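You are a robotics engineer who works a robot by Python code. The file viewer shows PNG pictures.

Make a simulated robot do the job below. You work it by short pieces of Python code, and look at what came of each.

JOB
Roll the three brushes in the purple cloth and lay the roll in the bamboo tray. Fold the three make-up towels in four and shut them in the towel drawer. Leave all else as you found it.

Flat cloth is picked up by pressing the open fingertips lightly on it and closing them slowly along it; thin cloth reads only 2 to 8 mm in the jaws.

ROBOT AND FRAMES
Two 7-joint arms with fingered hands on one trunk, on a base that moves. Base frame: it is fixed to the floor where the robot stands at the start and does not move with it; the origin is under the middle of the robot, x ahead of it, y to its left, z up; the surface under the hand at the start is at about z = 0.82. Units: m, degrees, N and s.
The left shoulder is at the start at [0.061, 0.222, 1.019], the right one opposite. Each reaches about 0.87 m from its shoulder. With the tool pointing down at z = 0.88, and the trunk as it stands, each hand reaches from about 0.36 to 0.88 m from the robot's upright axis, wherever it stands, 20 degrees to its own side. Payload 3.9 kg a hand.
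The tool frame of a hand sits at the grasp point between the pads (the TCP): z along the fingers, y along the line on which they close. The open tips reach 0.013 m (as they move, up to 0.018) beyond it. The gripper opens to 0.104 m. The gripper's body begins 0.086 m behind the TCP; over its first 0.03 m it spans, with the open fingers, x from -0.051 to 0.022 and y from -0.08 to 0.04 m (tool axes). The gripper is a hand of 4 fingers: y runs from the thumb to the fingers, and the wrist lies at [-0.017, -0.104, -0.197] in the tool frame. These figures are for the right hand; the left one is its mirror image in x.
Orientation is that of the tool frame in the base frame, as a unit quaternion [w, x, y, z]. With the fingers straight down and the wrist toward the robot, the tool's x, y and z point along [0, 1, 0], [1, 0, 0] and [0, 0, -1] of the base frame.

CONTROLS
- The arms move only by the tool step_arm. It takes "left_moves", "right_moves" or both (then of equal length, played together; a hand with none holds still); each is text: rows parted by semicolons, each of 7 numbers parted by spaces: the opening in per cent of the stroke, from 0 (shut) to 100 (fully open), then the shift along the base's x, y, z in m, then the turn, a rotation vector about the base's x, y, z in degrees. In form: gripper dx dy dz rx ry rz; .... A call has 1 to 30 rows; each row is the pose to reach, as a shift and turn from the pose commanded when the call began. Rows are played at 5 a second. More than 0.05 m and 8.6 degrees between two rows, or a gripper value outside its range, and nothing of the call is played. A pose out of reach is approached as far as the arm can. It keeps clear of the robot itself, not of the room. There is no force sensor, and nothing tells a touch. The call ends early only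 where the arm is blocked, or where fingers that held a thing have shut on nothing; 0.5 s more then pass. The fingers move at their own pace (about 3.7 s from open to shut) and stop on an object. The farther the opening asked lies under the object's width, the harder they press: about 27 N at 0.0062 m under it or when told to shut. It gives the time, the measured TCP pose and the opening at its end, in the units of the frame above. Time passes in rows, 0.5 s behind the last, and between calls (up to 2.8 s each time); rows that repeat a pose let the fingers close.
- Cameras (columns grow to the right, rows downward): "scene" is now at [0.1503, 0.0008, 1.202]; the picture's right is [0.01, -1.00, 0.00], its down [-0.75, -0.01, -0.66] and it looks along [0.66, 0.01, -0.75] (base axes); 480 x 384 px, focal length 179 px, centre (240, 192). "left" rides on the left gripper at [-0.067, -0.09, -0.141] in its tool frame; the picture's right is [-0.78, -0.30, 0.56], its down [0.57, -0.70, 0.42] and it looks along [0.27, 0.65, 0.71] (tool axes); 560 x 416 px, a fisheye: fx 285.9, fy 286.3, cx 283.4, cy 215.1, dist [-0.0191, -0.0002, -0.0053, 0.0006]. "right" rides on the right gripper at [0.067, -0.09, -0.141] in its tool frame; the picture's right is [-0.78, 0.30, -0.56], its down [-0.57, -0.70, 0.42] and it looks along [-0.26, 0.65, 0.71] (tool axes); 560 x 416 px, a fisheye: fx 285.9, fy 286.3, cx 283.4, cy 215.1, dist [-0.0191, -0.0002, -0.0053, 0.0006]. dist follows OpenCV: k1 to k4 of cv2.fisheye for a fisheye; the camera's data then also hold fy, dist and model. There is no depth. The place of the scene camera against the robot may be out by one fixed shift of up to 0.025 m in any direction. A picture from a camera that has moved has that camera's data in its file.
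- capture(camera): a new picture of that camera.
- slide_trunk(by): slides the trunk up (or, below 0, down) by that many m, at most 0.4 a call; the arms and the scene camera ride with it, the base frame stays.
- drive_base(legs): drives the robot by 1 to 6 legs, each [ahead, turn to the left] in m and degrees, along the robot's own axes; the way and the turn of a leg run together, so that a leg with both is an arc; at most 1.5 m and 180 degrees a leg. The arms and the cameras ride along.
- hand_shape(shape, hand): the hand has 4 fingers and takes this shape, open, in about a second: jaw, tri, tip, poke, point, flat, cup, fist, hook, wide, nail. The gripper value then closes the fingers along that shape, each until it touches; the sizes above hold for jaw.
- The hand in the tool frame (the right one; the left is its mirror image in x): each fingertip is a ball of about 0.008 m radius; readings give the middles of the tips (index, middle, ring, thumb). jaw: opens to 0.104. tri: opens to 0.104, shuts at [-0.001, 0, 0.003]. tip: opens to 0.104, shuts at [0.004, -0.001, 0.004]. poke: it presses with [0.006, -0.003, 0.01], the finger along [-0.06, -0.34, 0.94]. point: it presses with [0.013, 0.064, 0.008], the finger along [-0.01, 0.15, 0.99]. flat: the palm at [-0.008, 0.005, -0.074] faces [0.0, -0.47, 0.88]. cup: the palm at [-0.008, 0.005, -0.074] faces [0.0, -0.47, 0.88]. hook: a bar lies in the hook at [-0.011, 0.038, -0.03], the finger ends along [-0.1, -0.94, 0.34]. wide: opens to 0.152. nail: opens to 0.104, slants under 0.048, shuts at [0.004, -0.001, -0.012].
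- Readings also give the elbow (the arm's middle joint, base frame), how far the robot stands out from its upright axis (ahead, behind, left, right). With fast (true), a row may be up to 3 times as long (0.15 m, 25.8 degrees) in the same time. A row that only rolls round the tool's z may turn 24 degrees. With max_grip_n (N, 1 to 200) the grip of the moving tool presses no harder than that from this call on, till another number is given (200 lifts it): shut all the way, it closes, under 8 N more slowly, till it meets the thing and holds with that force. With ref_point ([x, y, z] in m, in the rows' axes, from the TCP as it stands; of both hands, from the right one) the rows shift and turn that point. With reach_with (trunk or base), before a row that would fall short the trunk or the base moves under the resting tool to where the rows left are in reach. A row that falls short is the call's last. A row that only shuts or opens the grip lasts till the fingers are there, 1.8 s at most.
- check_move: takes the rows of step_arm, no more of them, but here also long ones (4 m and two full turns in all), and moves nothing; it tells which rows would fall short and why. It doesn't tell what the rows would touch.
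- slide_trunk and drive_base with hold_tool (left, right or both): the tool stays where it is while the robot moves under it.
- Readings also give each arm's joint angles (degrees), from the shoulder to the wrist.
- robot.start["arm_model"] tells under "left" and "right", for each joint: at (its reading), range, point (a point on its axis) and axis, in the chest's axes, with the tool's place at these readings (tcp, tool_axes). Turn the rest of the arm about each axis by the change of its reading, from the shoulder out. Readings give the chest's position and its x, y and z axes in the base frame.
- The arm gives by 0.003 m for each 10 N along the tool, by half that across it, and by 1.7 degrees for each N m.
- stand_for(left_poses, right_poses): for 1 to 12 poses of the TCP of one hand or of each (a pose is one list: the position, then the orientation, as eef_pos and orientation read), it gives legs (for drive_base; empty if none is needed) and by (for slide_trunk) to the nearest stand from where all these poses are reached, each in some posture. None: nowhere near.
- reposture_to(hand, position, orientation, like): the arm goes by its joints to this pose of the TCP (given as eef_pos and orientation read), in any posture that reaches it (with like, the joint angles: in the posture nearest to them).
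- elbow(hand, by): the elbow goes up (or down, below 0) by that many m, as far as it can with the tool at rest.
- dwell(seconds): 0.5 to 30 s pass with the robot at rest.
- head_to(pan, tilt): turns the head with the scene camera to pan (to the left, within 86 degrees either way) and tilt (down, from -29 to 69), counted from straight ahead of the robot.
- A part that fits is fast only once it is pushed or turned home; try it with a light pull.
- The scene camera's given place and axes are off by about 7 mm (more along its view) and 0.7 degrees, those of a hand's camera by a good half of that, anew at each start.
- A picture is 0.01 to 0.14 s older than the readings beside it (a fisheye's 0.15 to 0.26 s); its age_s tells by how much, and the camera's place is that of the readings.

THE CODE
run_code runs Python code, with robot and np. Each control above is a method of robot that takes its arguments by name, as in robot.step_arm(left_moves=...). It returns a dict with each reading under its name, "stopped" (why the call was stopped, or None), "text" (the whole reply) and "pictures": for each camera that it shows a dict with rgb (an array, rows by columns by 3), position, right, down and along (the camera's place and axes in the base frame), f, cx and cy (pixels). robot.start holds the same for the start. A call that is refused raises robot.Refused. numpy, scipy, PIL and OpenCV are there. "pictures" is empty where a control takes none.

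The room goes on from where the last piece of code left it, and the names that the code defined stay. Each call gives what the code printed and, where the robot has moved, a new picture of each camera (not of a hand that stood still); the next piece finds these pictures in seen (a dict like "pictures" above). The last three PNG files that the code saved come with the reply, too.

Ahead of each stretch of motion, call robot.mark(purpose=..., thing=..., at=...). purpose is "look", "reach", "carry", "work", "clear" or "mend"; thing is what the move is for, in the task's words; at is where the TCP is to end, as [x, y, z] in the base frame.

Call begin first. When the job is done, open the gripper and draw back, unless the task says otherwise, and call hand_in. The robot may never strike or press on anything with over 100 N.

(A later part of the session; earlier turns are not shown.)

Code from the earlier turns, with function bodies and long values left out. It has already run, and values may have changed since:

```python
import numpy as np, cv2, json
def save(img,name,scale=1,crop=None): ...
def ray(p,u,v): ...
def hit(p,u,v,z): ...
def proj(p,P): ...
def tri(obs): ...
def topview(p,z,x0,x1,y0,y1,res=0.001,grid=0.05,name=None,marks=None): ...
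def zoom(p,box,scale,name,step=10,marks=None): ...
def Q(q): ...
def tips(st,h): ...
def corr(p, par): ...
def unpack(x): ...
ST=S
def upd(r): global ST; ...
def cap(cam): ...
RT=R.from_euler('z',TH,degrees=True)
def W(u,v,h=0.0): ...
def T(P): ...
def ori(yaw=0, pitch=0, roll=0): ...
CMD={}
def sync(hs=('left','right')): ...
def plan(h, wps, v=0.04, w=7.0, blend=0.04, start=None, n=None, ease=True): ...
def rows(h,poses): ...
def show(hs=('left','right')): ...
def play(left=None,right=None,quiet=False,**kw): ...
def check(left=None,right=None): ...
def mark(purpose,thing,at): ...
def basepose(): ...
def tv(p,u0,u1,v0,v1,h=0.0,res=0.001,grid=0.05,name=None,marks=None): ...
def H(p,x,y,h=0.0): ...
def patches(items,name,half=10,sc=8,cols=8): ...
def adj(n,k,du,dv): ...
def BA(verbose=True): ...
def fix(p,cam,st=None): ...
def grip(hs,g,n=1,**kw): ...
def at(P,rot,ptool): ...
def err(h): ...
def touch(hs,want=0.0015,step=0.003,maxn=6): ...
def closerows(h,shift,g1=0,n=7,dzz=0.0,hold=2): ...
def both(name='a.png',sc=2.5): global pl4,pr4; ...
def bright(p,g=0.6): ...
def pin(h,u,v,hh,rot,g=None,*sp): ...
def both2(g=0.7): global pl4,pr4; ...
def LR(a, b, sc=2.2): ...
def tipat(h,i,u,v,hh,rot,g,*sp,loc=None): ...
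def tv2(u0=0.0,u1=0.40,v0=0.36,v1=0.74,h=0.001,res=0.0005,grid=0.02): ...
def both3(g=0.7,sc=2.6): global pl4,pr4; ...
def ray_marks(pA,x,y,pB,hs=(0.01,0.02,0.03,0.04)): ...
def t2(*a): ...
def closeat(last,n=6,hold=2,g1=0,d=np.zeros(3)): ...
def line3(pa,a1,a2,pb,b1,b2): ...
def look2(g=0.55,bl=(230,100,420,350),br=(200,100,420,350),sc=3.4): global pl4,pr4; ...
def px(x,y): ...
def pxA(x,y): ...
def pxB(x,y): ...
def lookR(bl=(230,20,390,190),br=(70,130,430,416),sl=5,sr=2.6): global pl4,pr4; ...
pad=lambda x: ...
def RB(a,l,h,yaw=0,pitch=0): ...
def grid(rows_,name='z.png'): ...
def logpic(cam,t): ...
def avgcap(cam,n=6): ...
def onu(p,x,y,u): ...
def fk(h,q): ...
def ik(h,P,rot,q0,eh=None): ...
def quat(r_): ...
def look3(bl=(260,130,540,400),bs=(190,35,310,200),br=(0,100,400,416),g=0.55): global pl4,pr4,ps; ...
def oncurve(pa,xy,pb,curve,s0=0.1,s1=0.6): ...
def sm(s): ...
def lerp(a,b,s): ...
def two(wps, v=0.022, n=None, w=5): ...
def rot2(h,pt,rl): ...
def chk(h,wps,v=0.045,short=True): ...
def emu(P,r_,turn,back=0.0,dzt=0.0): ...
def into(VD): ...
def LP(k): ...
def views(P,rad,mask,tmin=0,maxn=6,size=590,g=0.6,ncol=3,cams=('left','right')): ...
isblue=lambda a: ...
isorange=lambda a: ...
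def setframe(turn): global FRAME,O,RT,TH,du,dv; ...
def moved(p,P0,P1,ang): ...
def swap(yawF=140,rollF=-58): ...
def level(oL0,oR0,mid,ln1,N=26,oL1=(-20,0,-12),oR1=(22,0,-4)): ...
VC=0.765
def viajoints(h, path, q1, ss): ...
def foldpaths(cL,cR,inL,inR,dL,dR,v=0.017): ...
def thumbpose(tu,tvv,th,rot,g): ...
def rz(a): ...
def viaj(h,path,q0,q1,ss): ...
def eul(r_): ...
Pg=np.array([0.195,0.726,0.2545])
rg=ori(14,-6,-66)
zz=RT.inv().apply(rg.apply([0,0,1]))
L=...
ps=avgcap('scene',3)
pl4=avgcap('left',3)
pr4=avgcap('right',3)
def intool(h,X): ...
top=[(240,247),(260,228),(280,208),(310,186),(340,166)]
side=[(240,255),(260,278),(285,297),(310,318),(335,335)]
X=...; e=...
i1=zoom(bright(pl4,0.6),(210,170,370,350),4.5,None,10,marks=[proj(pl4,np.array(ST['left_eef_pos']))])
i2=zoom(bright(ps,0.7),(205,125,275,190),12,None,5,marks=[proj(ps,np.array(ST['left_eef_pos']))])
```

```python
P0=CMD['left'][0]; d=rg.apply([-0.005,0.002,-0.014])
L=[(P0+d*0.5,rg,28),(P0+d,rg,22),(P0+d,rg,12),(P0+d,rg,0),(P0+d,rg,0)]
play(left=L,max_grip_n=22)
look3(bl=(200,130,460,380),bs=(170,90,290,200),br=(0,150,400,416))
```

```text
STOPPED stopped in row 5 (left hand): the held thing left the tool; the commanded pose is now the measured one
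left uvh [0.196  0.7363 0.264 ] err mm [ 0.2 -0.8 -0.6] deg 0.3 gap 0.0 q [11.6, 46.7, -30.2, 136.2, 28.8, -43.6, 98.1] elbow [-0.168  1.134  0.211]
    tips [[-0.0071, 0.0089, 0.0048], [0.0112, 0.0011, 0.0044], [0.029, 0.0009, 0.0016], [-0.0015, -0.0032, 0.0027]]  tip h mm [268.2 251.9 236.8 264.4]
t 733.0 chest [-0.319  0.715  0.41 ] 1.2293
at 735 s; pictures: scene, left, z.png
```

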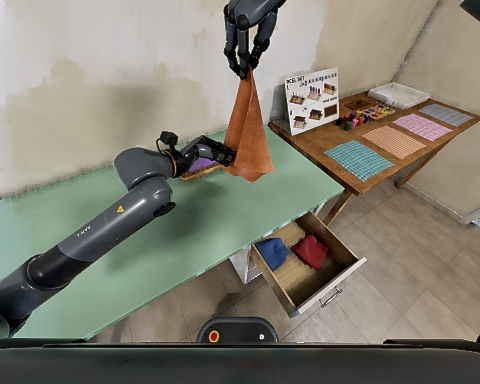

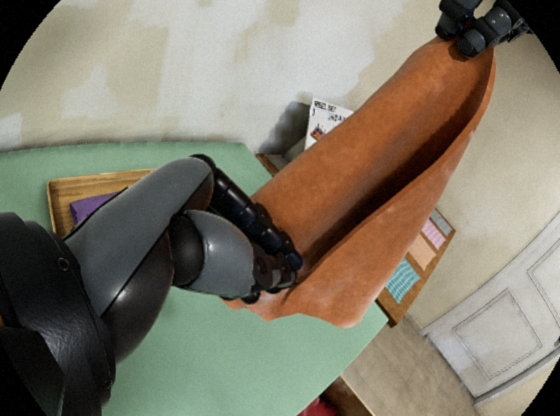

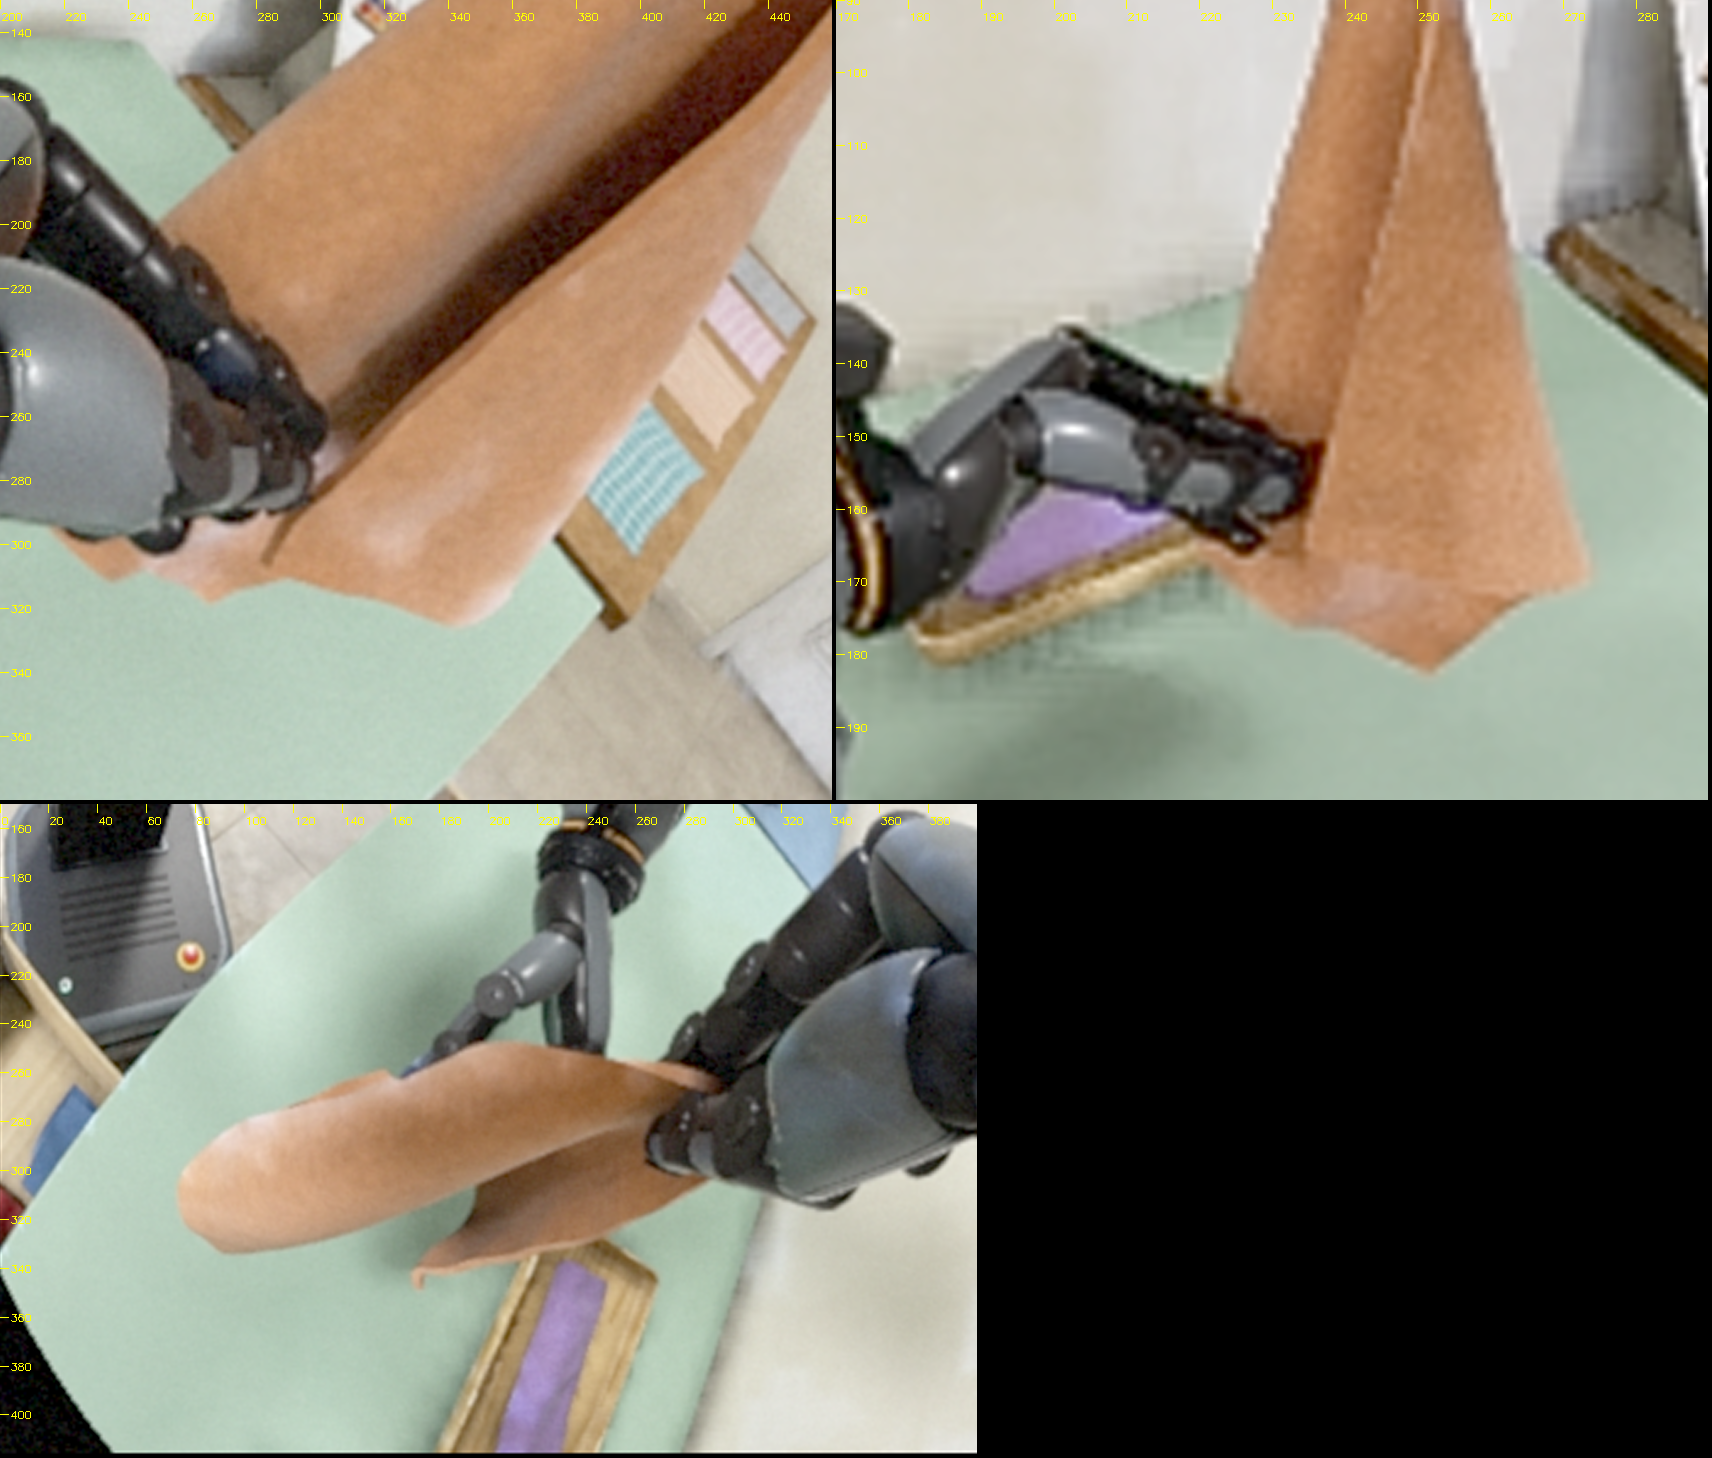

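```python
sync(['left']); print(T(CMD['left'][0]),CMD['left'][2])
ps=avgcap('scene',3); pl4=avgcap('left',3); pr4=avgcap('right',3)
i1=zoom(bright(pl4,0.6),(230,200,390,350),5,None,10,marks=[proj(pl4,np.array(ST['left_eef_pos']))]); i2=zoom(bright(ps,0.7),(210,125,280,190),12,None,5,marks=[proj(ps,np.array(ST['left_eef_pos']))]); i3=zoom(bright(pr4,0.7),(100,230,220,300),6,None,10)
grid([[i1,i2],[i3]],'z.png')
```

```text
[0.196  0.7363 0.264 ] 0
at 743 s; pictures: z.png
```

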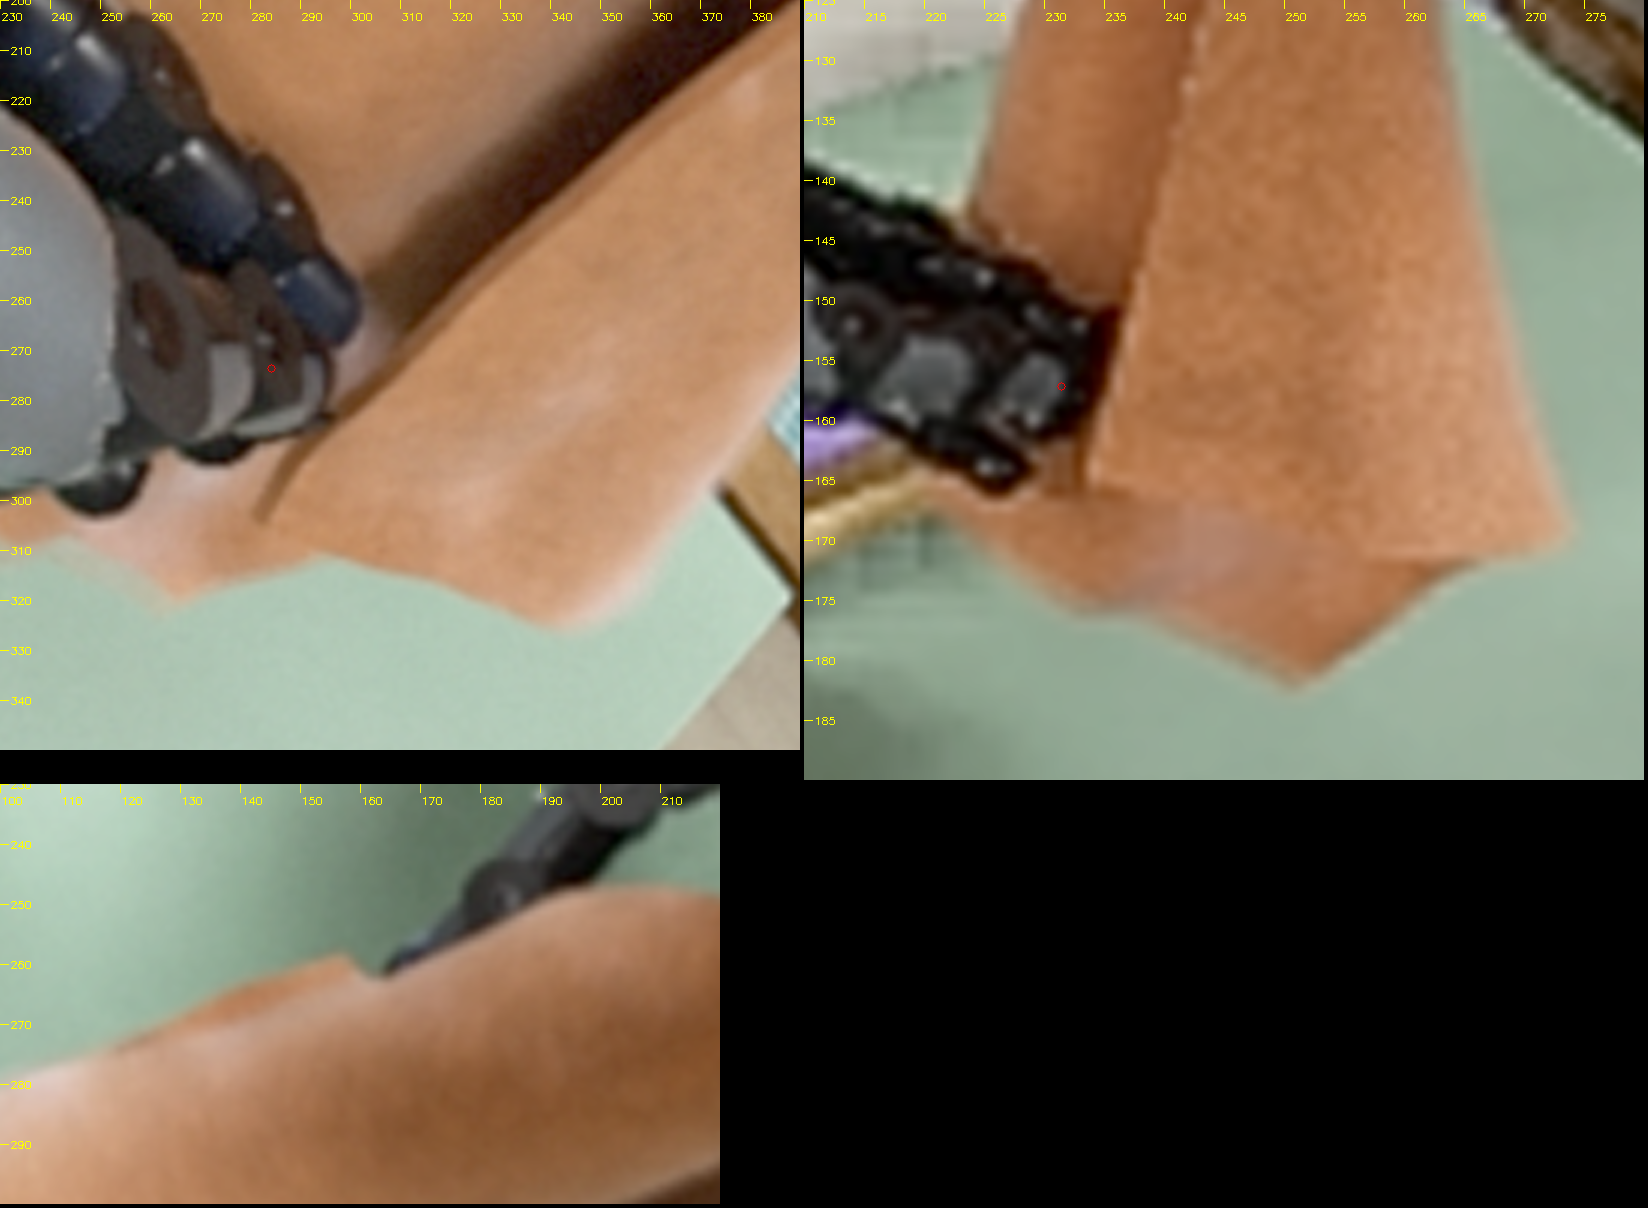

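```python
X,e=t2((pl4,282,305),(ps,233.3,166),(pr4,157.5,258)); print(X,e,intool('left',X))
top=[(282,305),(287,294),(297,281),(315,263),(340,241),(370,216)]
for xy in [(234.5,160),(236,153),(238.5,144),(241,135)]: 
    X,e=oncurve(ps,xy,pl4,top,0.3,0.7); print('top',X.round(3),round(e,1),intool('left',X))
side=[(282,305),(295,311),(315,316),(340,326)]
for xy in [(150,260),(140,264),(128,271)]: 
    X,e=oncurve(pr4,xy,pl4,side,0.2,0.5); print('side',X.round(3),round(e,1),intool('left',X))
```

```text
[0.1835 0.7318 0.246 ] [[-2.5 -0.5]
 [-0.2 -0.8]
 [-2.2 -0.8]] [ 0.0159 -0.0122  0.0099]
top [0.191 0.728 0.258] 0.3 [ 0.0022 -0.0061  0.0094]
top [0.196 0.724 0.278] 0.2 [-0.0181 -0.0027  0.0057]
top [0.199 0.717 0.304] 0.2 [-0.0447 -0.0014  0.0015]
top [0.205 0.711 0.327] 8.8 [-0.0682  0.0023 -0.0014]
side [0.184 0.725 0.242] 0.3 [ 0.0164 -0.0121  0.0178]
side [0.185 0.712 0.237] 0.3 [ 0.0164 -0.0134  0.032 ]
side [0.188 0.695 0.229] 0.1 [ 0.0167 -0.0126  0.0503]
at 743 s; pictures: none, as the robot has not moved
```

```python
P0,rg2,_=CMD['left']
L=[(P0+rg.apply(d),rg,g) for d,g in [([0,-0.005,-0.002],14),([0,-0.010,-0.002],25),([0,-0.010,0.003],25),([0,-0.010,0.010],25),([0,-0.010,0.016],25),([0,-0.010,0.019],25)]]
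mark('mend','orange make-up towel',L[-1][0])
play(left=L)
ps=avgcap('scene',2); pl4=avgcap('left',2); pr4=avgcap('right',2)
i1=zoom(bright(pl4,0.6),(230,200,390,350),5,None,10,marks=[proj(pl4,np.array(ST['left_eef_pos']))]); i2=zoom(bright(ps,0.7),(210,125,280,190),12,None,5,marks=[proj(ps,np.array(ST['left_eef_pos']))]); i3=zoom(bright(pr4,0.7),(100,230,220,300),6,None,10)
grid([[i1,i2],[i3]],'z.png')
```

```text
left uvh [0.1884 0.7176 0.2567] err mm [ 0.1  0.  -0. ] deg 0.2 gap 0.0262 q [11.5, 42.9, -33.3, 136.1, 23.6, -45.2, 99.0] elbow [-0.167  1.12   0.198]
    tips [[-0.0083, 0.0194, 0.0037], [0.0108, 0.0203, 0.0034], [0.0313, 0.0212, 0.0007], [-0.0004, -0.0212, 0.0027]]  tip h mm [262.  244.6 227.  256.8]
t 744.8 chest [-0.319  0.715  0.41 ] 1.2293
at 748 s; pictures: scene, left, z.png
```

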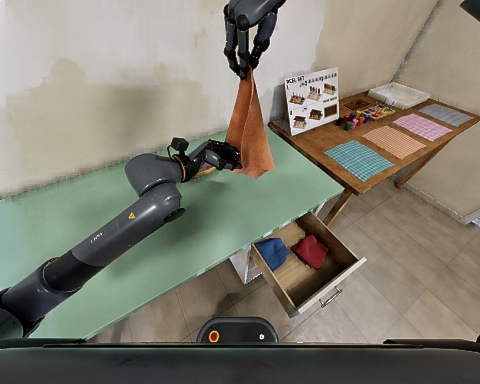

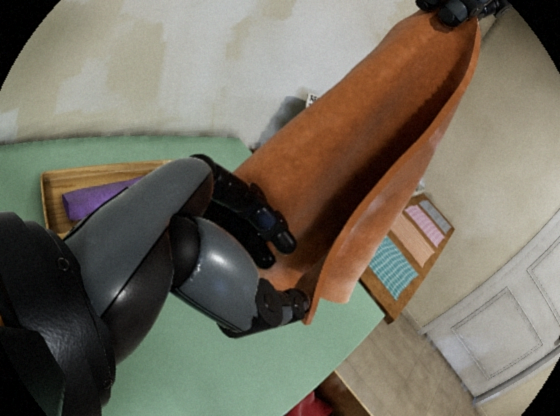

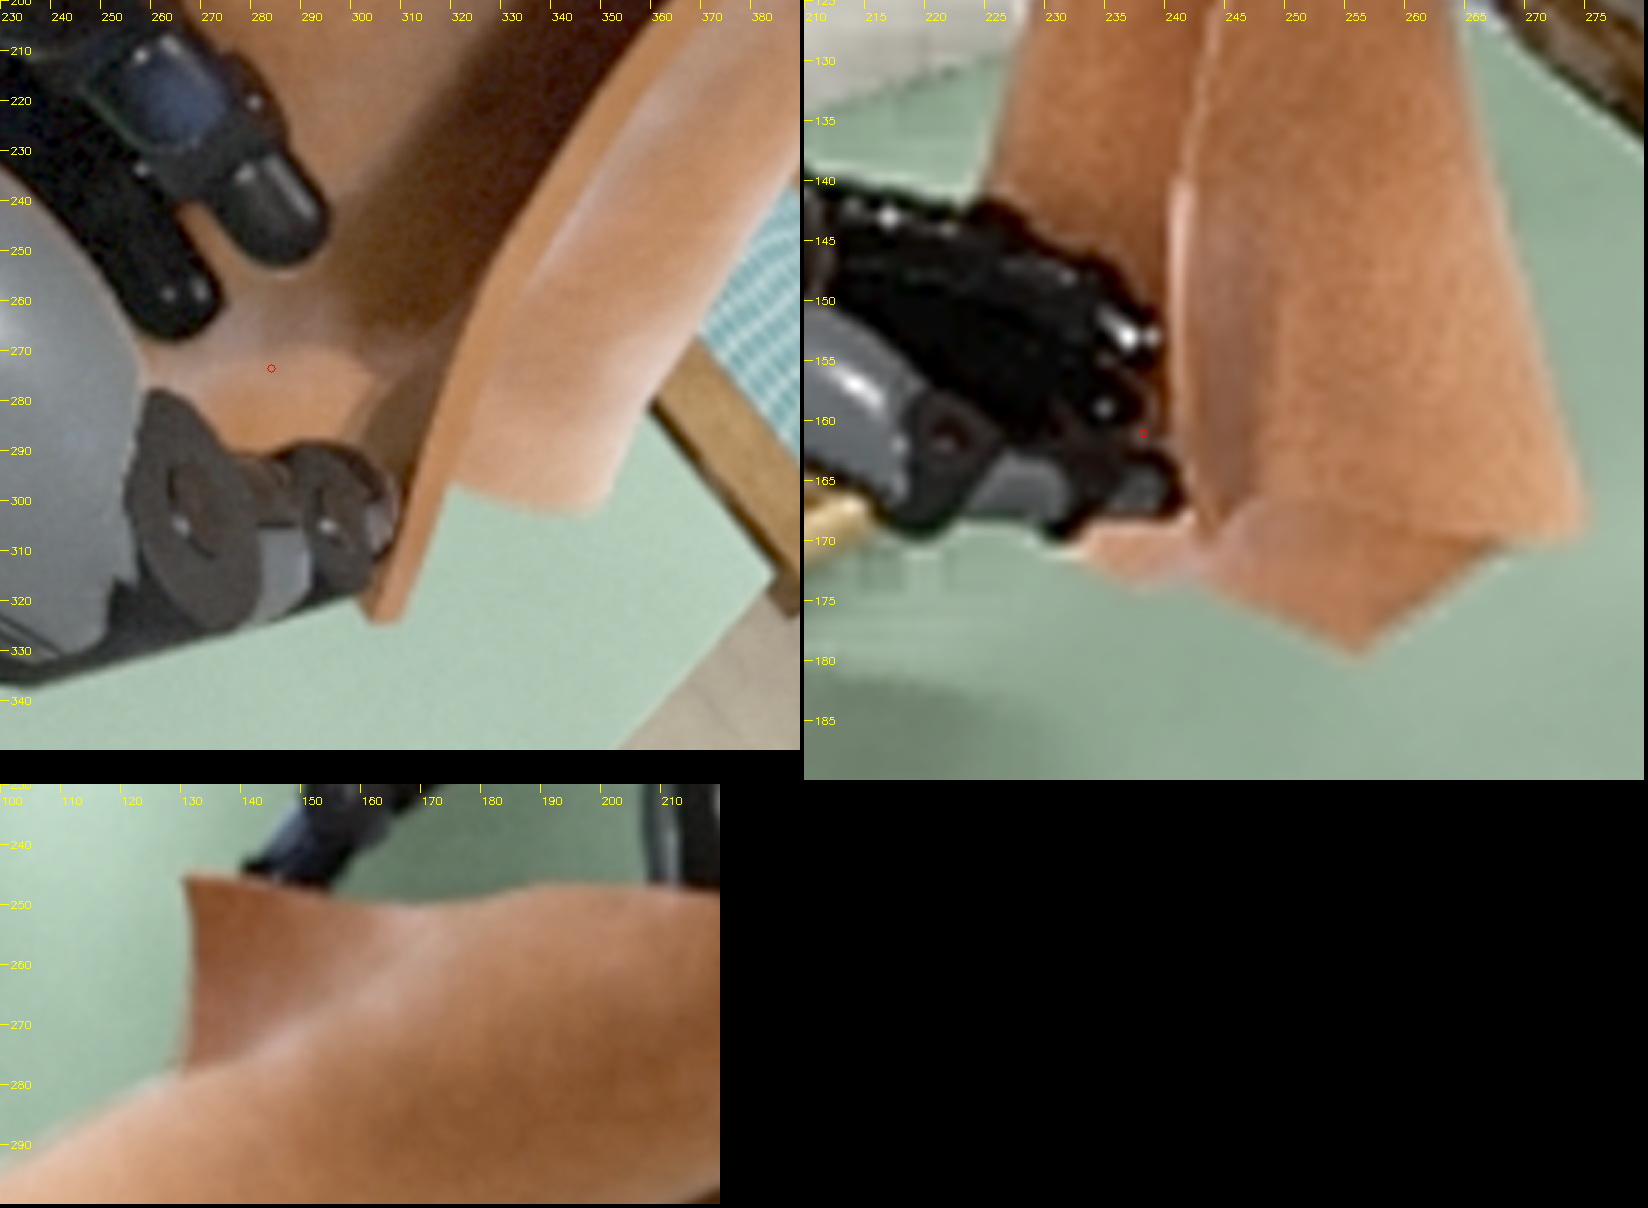

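```python
P0=CMD['left'][0]
L=plan('left',[(P0+rg.apply([0,-0.002,-0.055]),rg,30)],v=0.012)
mark('mend','orange make-up towel',L[-1][0])
play(left=L)
ps=avgcap('scene',2); pl4=avgcap('left',2); pr4=avgcap('right',2)
i1=zoom(bright(pl4,0.6),(230,170,410,340),4.6,None,10,marks=[proj(pl4,np.array(ST['left_eef_pos']))]); i2=zoom(bright(ps,0.7),(205,125,275,190),12,None,5,marks=[proj(ps,np.array(ST['left_eef_pos']))]); i3=zoom(bright(pr4,0.7),(100,220,320,310),6,None,10)
grid([[i1,i2],[i3]],'z.png')
```

```text
left uvh [0.1793 0.7674 0.2788] err mm [-0.6  0.3 -0.3] deg 0.2 gap 0.0315 q [6.4, 52.8, -23.2, 141.3, 35.3, -42.3, 96.7] elbow [-0.193  1.159  0.231]
    tips [[-0.0088, 0.0226, 0.0039], [0.0114, 0.0222, 0.004], [0.031, 0.0226, 0.001], [0.0002, -0.0243, 0.0033]]  tip h mm [284.3 265.9 249.2 278.3]
t 749.6 chest [-0.319  0.715  0.41 ] 1.2293
at 753 s; pictures: scene, left, z.png
```

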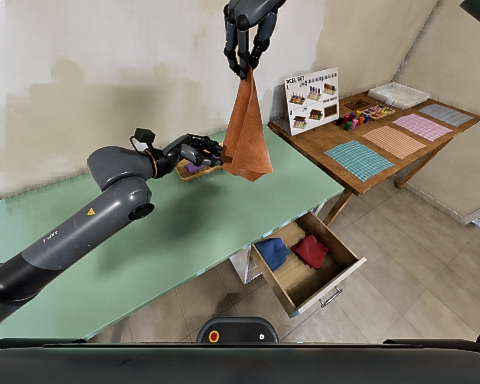

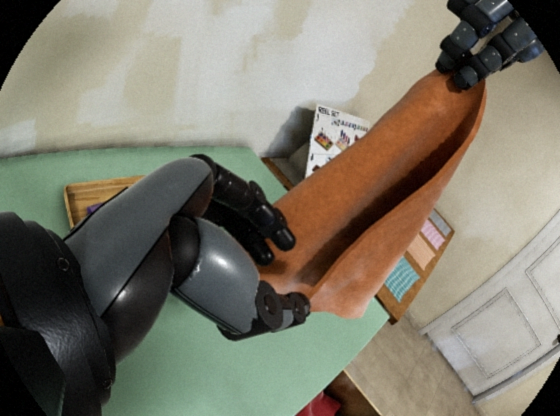

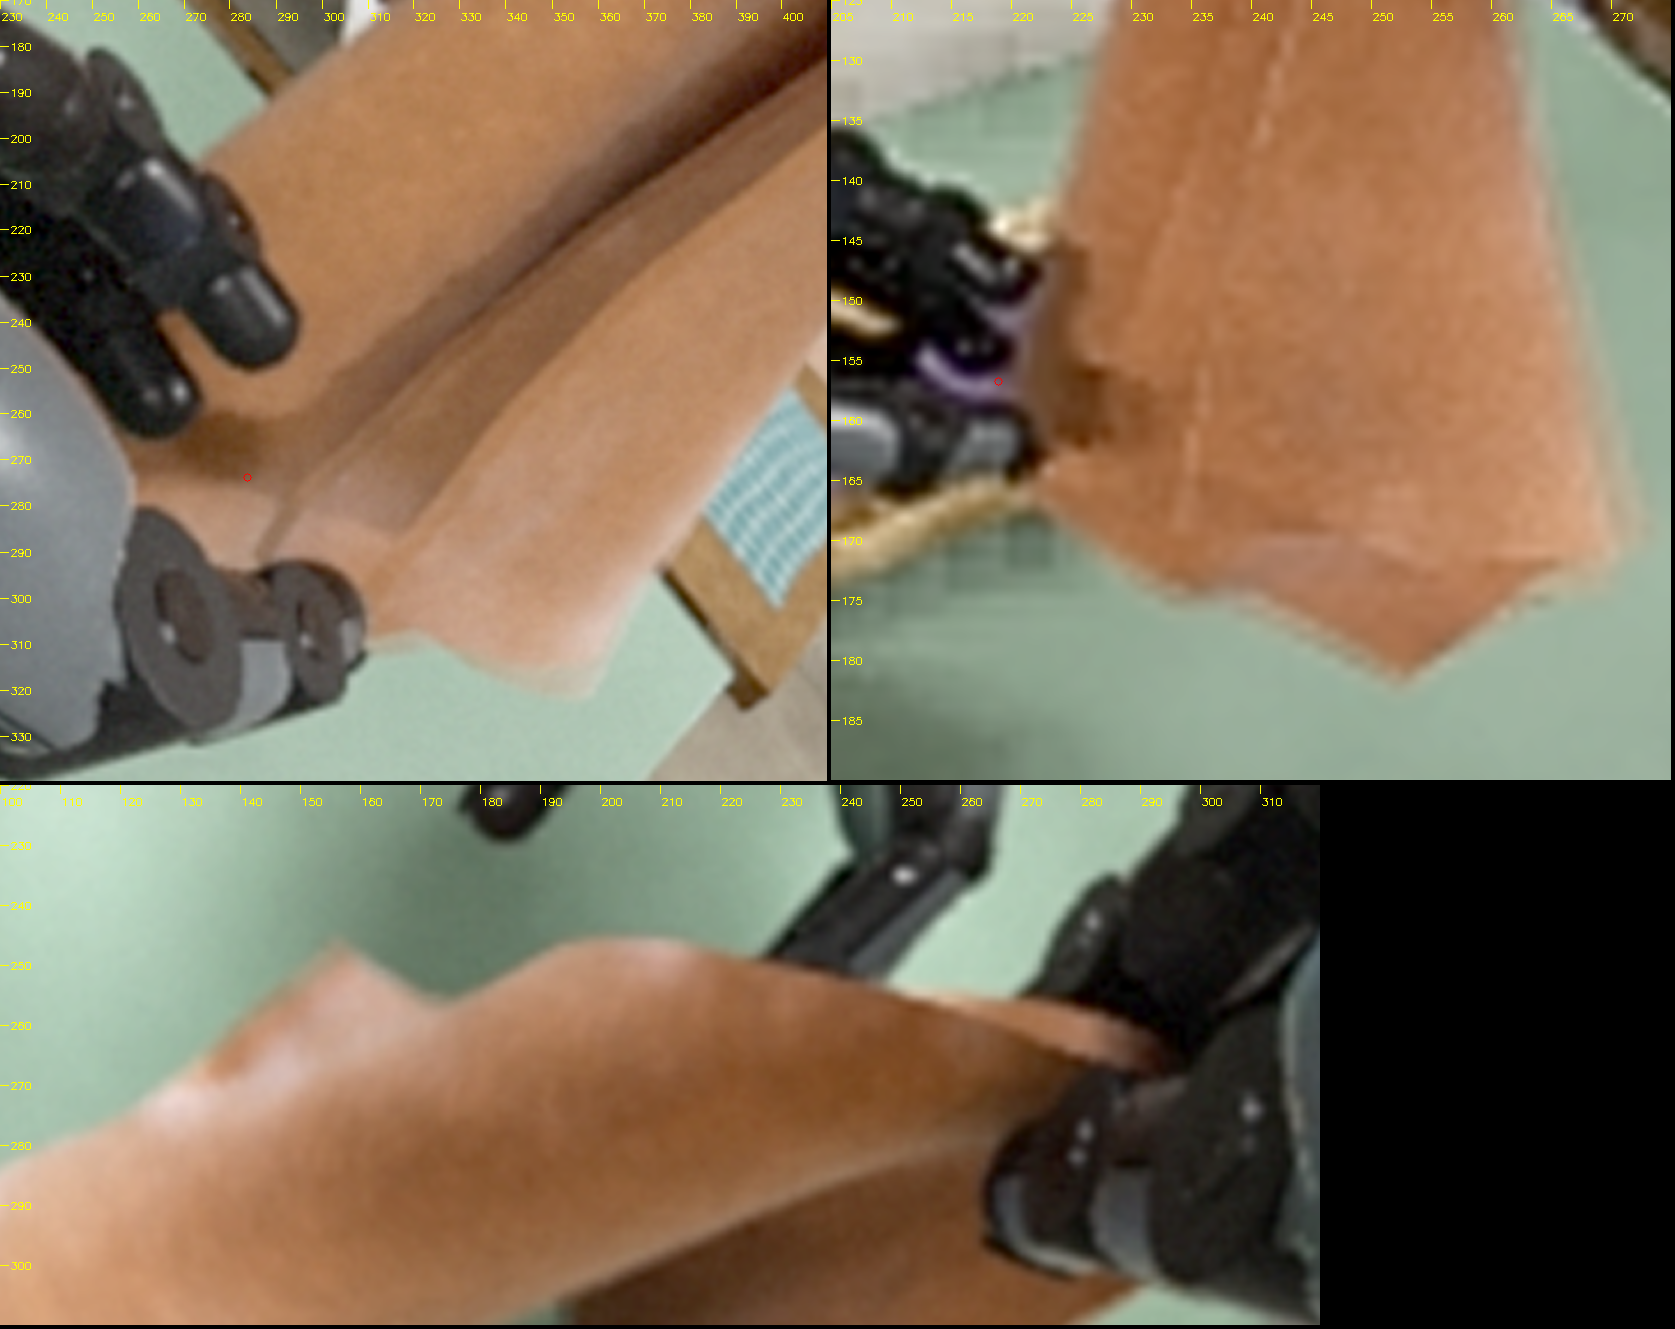

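```python
def tipR(p):
    a_=np.asarray(p['rgb']).astype(float)[225:275,120:185]; m=(a_[...,0]-a_[...,1])>25
    ys,xs=np.nonzero(m); sc=ys+0.25*xs; i=np.argsort(sc)[:3]; return xs[i].mean()+120,ys[i].mean()+225
ims=[]
for i in range(8):
    r=robot.capture(camera='right'); p=fix(r['pictures']['right'],'right'); print(r['text'][:60].replace('\n',' '),np.round(tipR(p),1))
    if i%2==0: ims.append(zoom(bright(p,0.7),(110,225,210,290),4.4,None,10))
grid([ims],'z.png')
```

```text
taken [155.  248.7]
taken [154.7 248.7]
taken [160.7 250.3]
taken [161. 253.]
taken [160. 253.]
taken [161. 253.]
taken [161. 253.]
taken [161. 253.]
at 758 s; pictures: z.png
```

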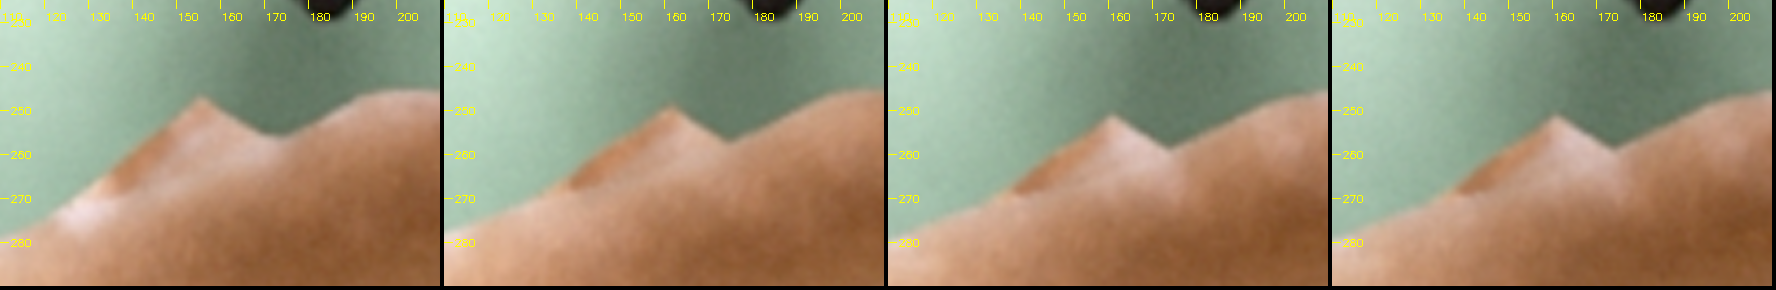

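```python
ps=cap('scene'); pl4=cap('left'); pr4=cap('right')
i1=zoom(bright(pl4,0.6),(230,170,410,340),4.6,None,10,marks=[proj(pl4,np.array(ST['left_eef_pos']))]); i2=zoom(bright(ps,0.7),(205,125,275,190),12,None,5,marks=[proj(ps,np.array(ST['left_eef_pos']))]); i3=zoom(bright(pr4,0.7),(100,220,320,310),6,None,10)
grid([[i1,i2],[i3]],'z.png'); print(tipR(pr4))
```

```text
(np.float64(161.0), np.float64(253.0))
at 758 s; pictures: z.png
```

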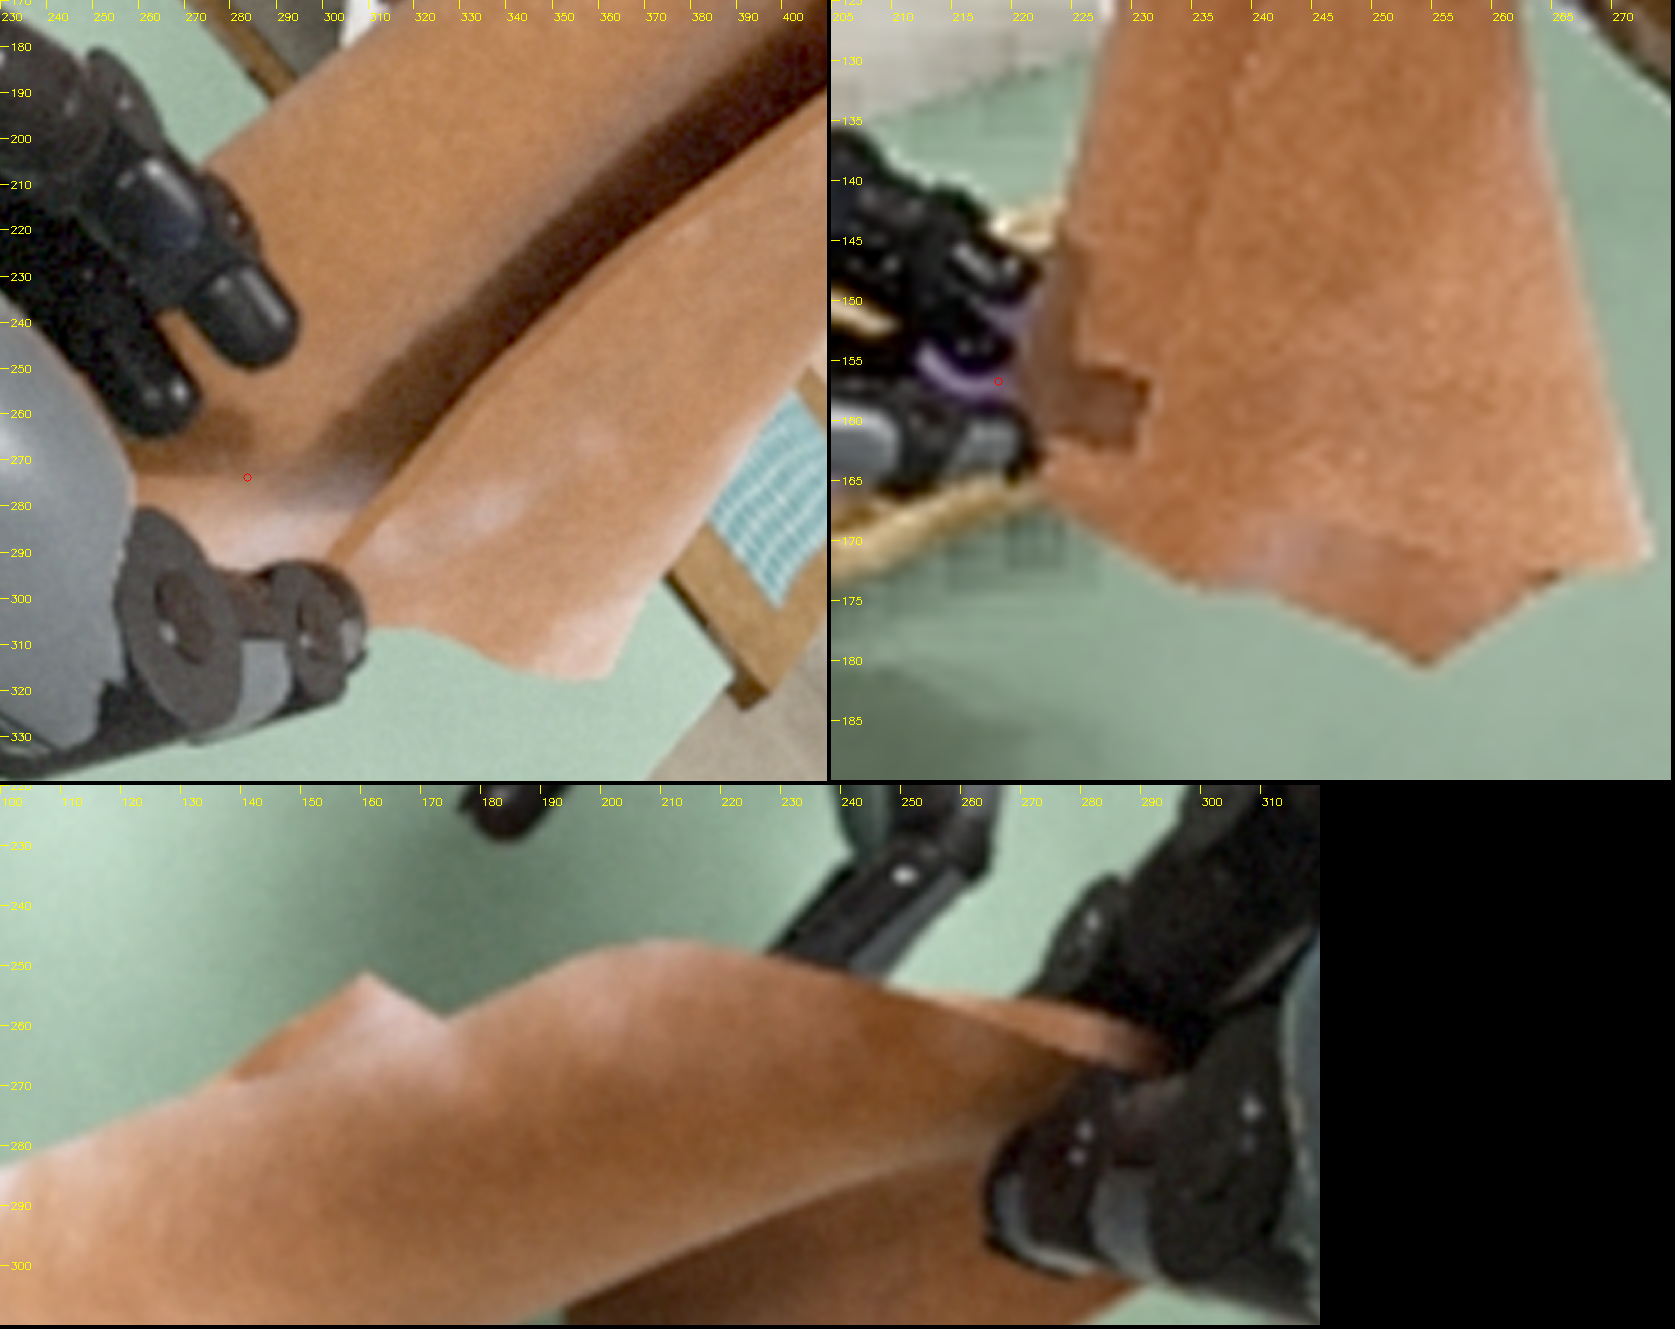

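```python
top=[(292,305),(302,290),(315,272),(335,250),(360,226),(390,203)]
X,e=oncurve(pr4,(161,251.5),pl4,top,0.2,0.5); print('K1',X.round(3),round(e,1),intool('left',X),np.round(proj(ps,W(*X)),1),np.round(proj(pl4,W(*X))))
X,e=t2((pr4,161,251.5),(ps,230,167)); print(X,e,intool('left',X),np.round(proj(pl4,W(*X))))
for xy in [(231.5,159),(233,153),(236,141),(239,131)]: 
    X,e=oncurve(ps,xy,pl4,top,0.3,0.7); print('top',X.round(3),round(e,1),intool('left',X))
side=[(295,305),(312,306),(322,307),(340,314),(355,318)]
for xy in [(150,259),(140,267)]: 
    X,e=oncurve(pr4,xy,pl4,side,0.2,0.5); print('side',X.round(3),round(e,1),intool('left',X))
```

```text
K1 [0.179 0.741 0.25 ] 0.2 [ 0.0162 -0.0028  0.036 ] [229.7 165.3] [295. 300.]
[0.1783 0.7413 0.2453] [[-1.1  0. ]
 [-0.5 -0.3]] [ 0.0204 -0.0034  0.0371] [292. 304.]
top [0.188 0.736 0.264] 0.1 [0.0002 0.005  0.0359]
top [0.195 0.731 0.279] 0.3 [-0.0159  0.0099  0.0343]
top [0.202 0.723 0.311] 0.5 [-0.049   0.0149  0.0297]
top [0.204 0.716 0.338] 0.3 [-0.0772  0.014   0.0256]
side [0.183 0.728 0.237] 0.1 [ 0.022  -0.0007  0.0533]
side [0.188 0.713 0.229] 0.3 [0.023  0.0024 0.07  ]
at 758 s; pictures: none, as the robot has not moved
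```

```python
P0=CMD['left'][0]
L=plan('left',[(P0+rg.apply([0.001,0.004,0.055]),rg,30)],v=0.012)
L+=[(P0+rg.apply([0.001,0.004+s,0.055]),rg,g) for s,g in [(0.003,23),(0.006,16),(0.009,9),(0.012,0),(0.012,0),(0.012,0)]]
mark('mend','orange make-up towel',L[-1][0])
play(left=L,max_grip_n=22)
ps=cap('scene'); pl4=cap('left'); pr4=cap('right')
i1=zoom(bright(pl4,0.6),(210,170,390,340),4.6,None,10,marks=[proj(pl4,np.array(ST['left_eef_pos']))]); i2=zoom(bright(ps,0.7),(205,125,275,190),12,None,5,marks=[proj(ps,np.array(ST['left_eef_pos']))]); i3=zoom(bright(pr4,0.7),(100,220,320,310),6,None,10)
grid([[i1,i2],[i3]],'z.png')
```

```text
left uvh [0.202  0.72   0.2556] err mm [-0.1 -0.   0.4] deg 0.3 gap 0.0 q [13.3, 43.2, -33.1, 133.7, 25.5, -44.1, 98.4] elbow [-0.158  1.12   0.201]
    tips [[-0.0069, 0.0069, 0.0054], [0.0117, 0.0049, 0.0048], [0.0297, -0.0002, 0.0], [0.0, -0.0115, 0.0046]]  tip h mm [259.4 242.8 228.5 254.2]
t 761.4 chest [-0.319  0.715  0.41 ] 1.2293
at 763 s; pictures: scene, left, z.png
```

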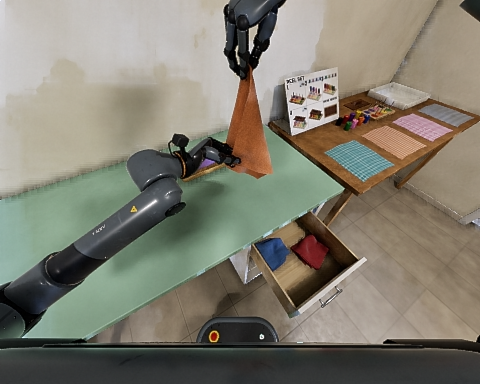

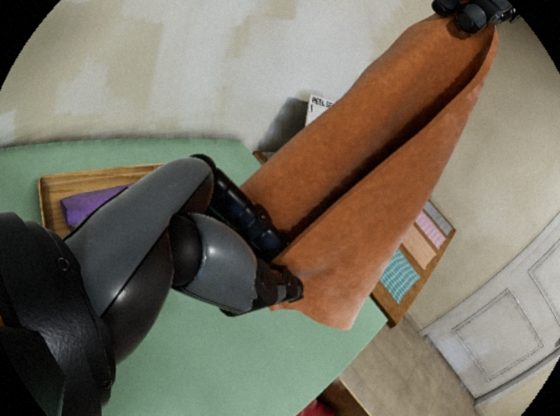

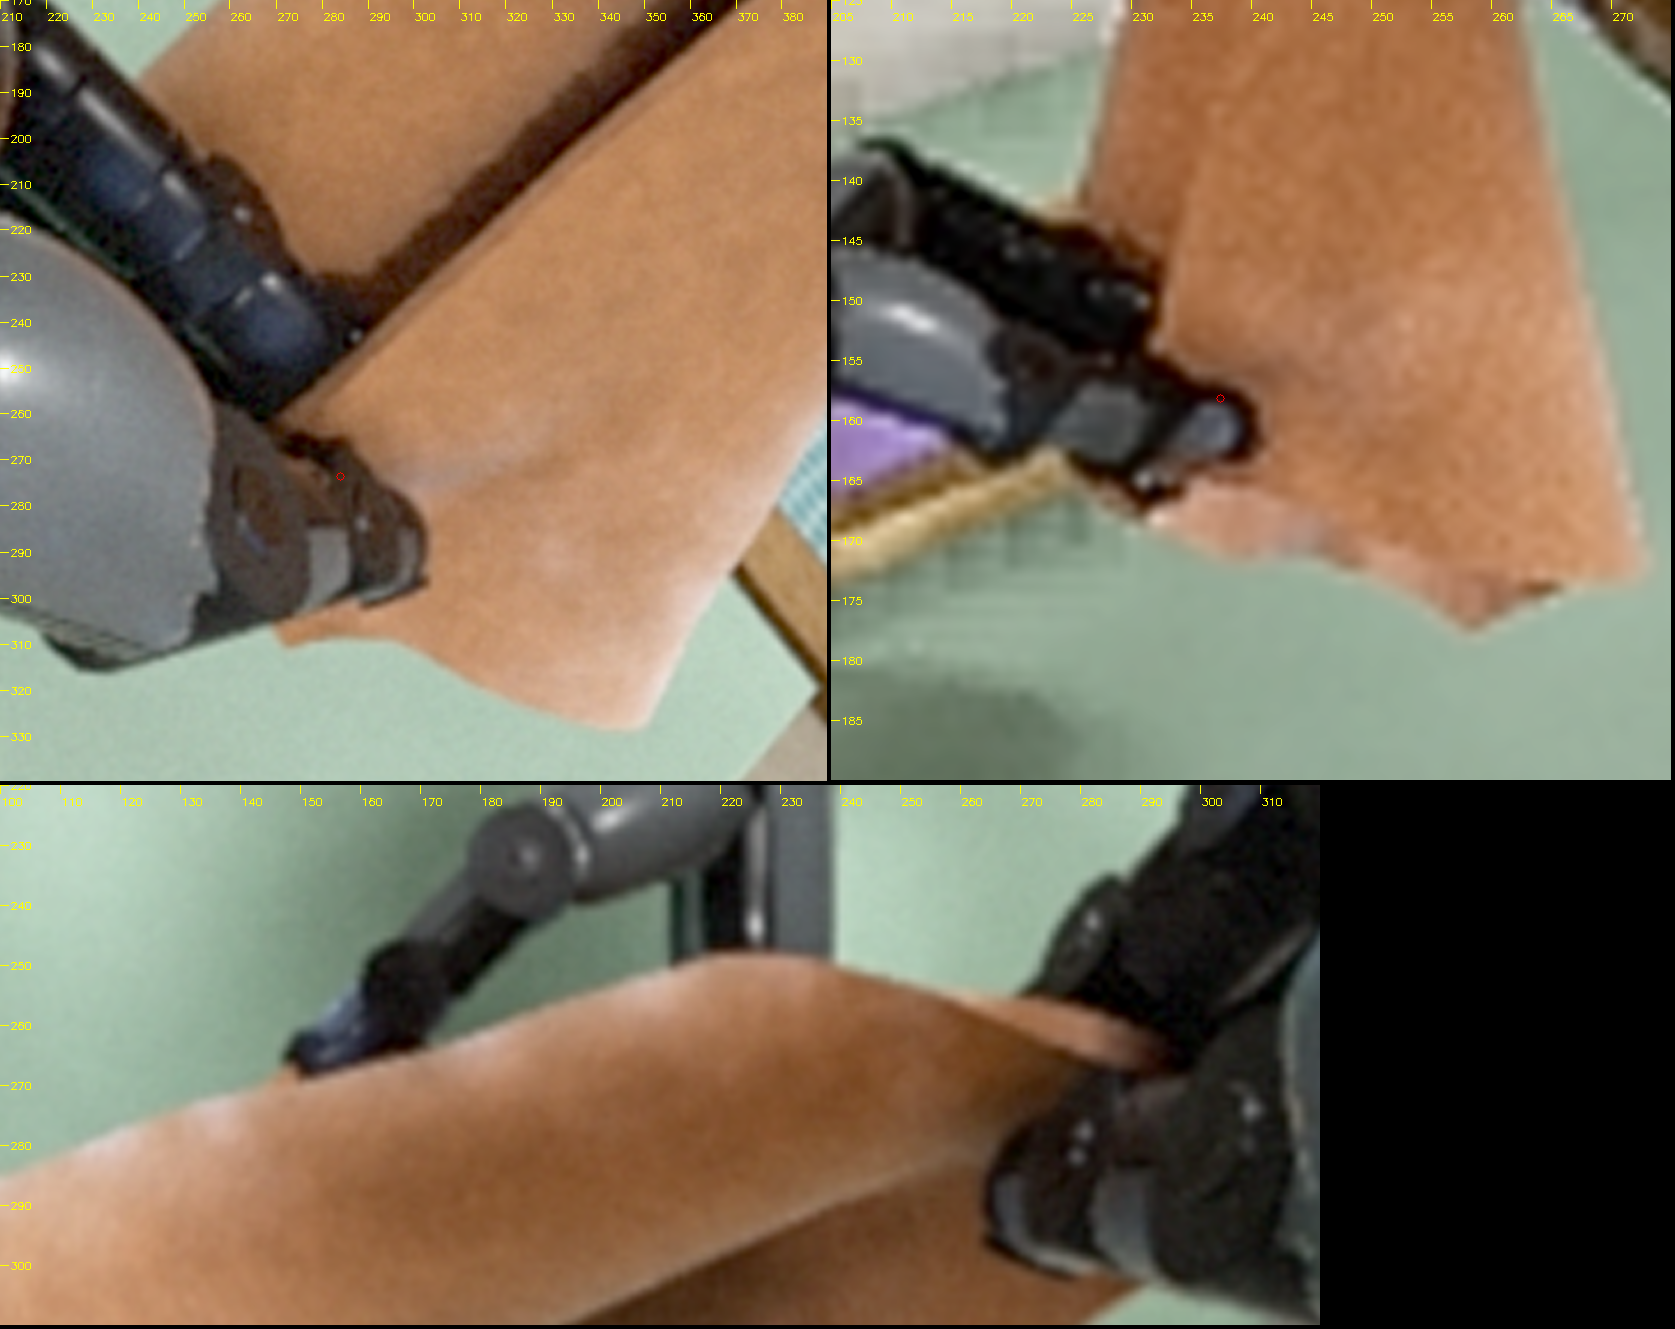

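```python
HW=0.107
L1,R1=level((14,-6,-66),(124,4,-12),(0.19,VC,0.30),2*HW,N=24)
r=check(left=L1,right=R1)
print([round(np.linalg.norm(a_[0]-b_[0]),3) for a_,b_ in zip(L1,R1)])
if 'every row' in r['text']:
    mark('work','orange make-up towel',R1[-1][0])
    play(left=L1,right=R1)
    look3(bl=(220,100,540,416),bs=(160,70,290,225),br=(0,0,400,416))
```

```text
span 0.20878886696191243
check: every row is in reach
left fingertips at the last pose, as now bent (base frame): [[0.673, 0.367, 1.116], [0.688, 0.377, 1.112], [0.702, 0.39, 1.113], [0.671, 0.384, 1.115]]
right fingertips at the last pose, as now bent (base frame): [[0.545, 0.217, 1.114], [0.54, 0.2, 1.115], [0.528, 0.189, 1.185], [0.529, 0.215, 1.115]]
[np.float64(0.208), np.float64(0.208), np.float64(0.207), np.float64(0.207), np.float64(0.206), np.float64(0.205), np.float64(0.204), np.float64(0.204), np.float64(0.204), np.float64(0.203), np.float64(0.202), np.float64(0.202), np.float64(0.202), np.float64(0.203), np.float64(0.204), np.float64(0.205), np.float64(0.206), np.float64(0.207), np.float64(0.209), np.float64(0.21), np.float64(0.211), np.float64(0.213), np.float64(0.213), np.float64(0.214)]
left uvh [0.1891 0.8714 0.2997] err mm [-0.9 -0.6 -0.3] deg 0.2 gap 0.0 q [37.9, 79.9, -23.8, 134.5, 78.2, -67.2, 46.6] elbow [-0.127  1.205  0.397]
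    tips [[-0.0068, 0.0059, 0.0056], [0.0108, 0.0038, 0.0052], [0.0297, -0.0002, 0.0], [0.0006, -0.0105, 0.0035]]  tip h mm [295.6 292.4 293.6 296.1]
right uvh [0.1902 0.659  0.2997] err mm [ 0.2  1.  -0.3] deg 0.4 gap 0.0 q [118.5, 72.6, -106.9, 135.2, 70.2, -53.4, 73.3] elbow [-0.062  0.313  0.583]
    tips [[0.0074, 0.0036, 0.0045], [-0.0114, 0.0047, 0.0058], [-0.0304, -0.0041, -0.0639], [-0.0022, -0.0119, 0.0045]]  tip h mm [294.7 294.7 365.5 295.3]
t 768.4 chest [-0.319  0.715  0.41 ] 1.229
at 770 s; pictures: scene, right, left, z.png
```

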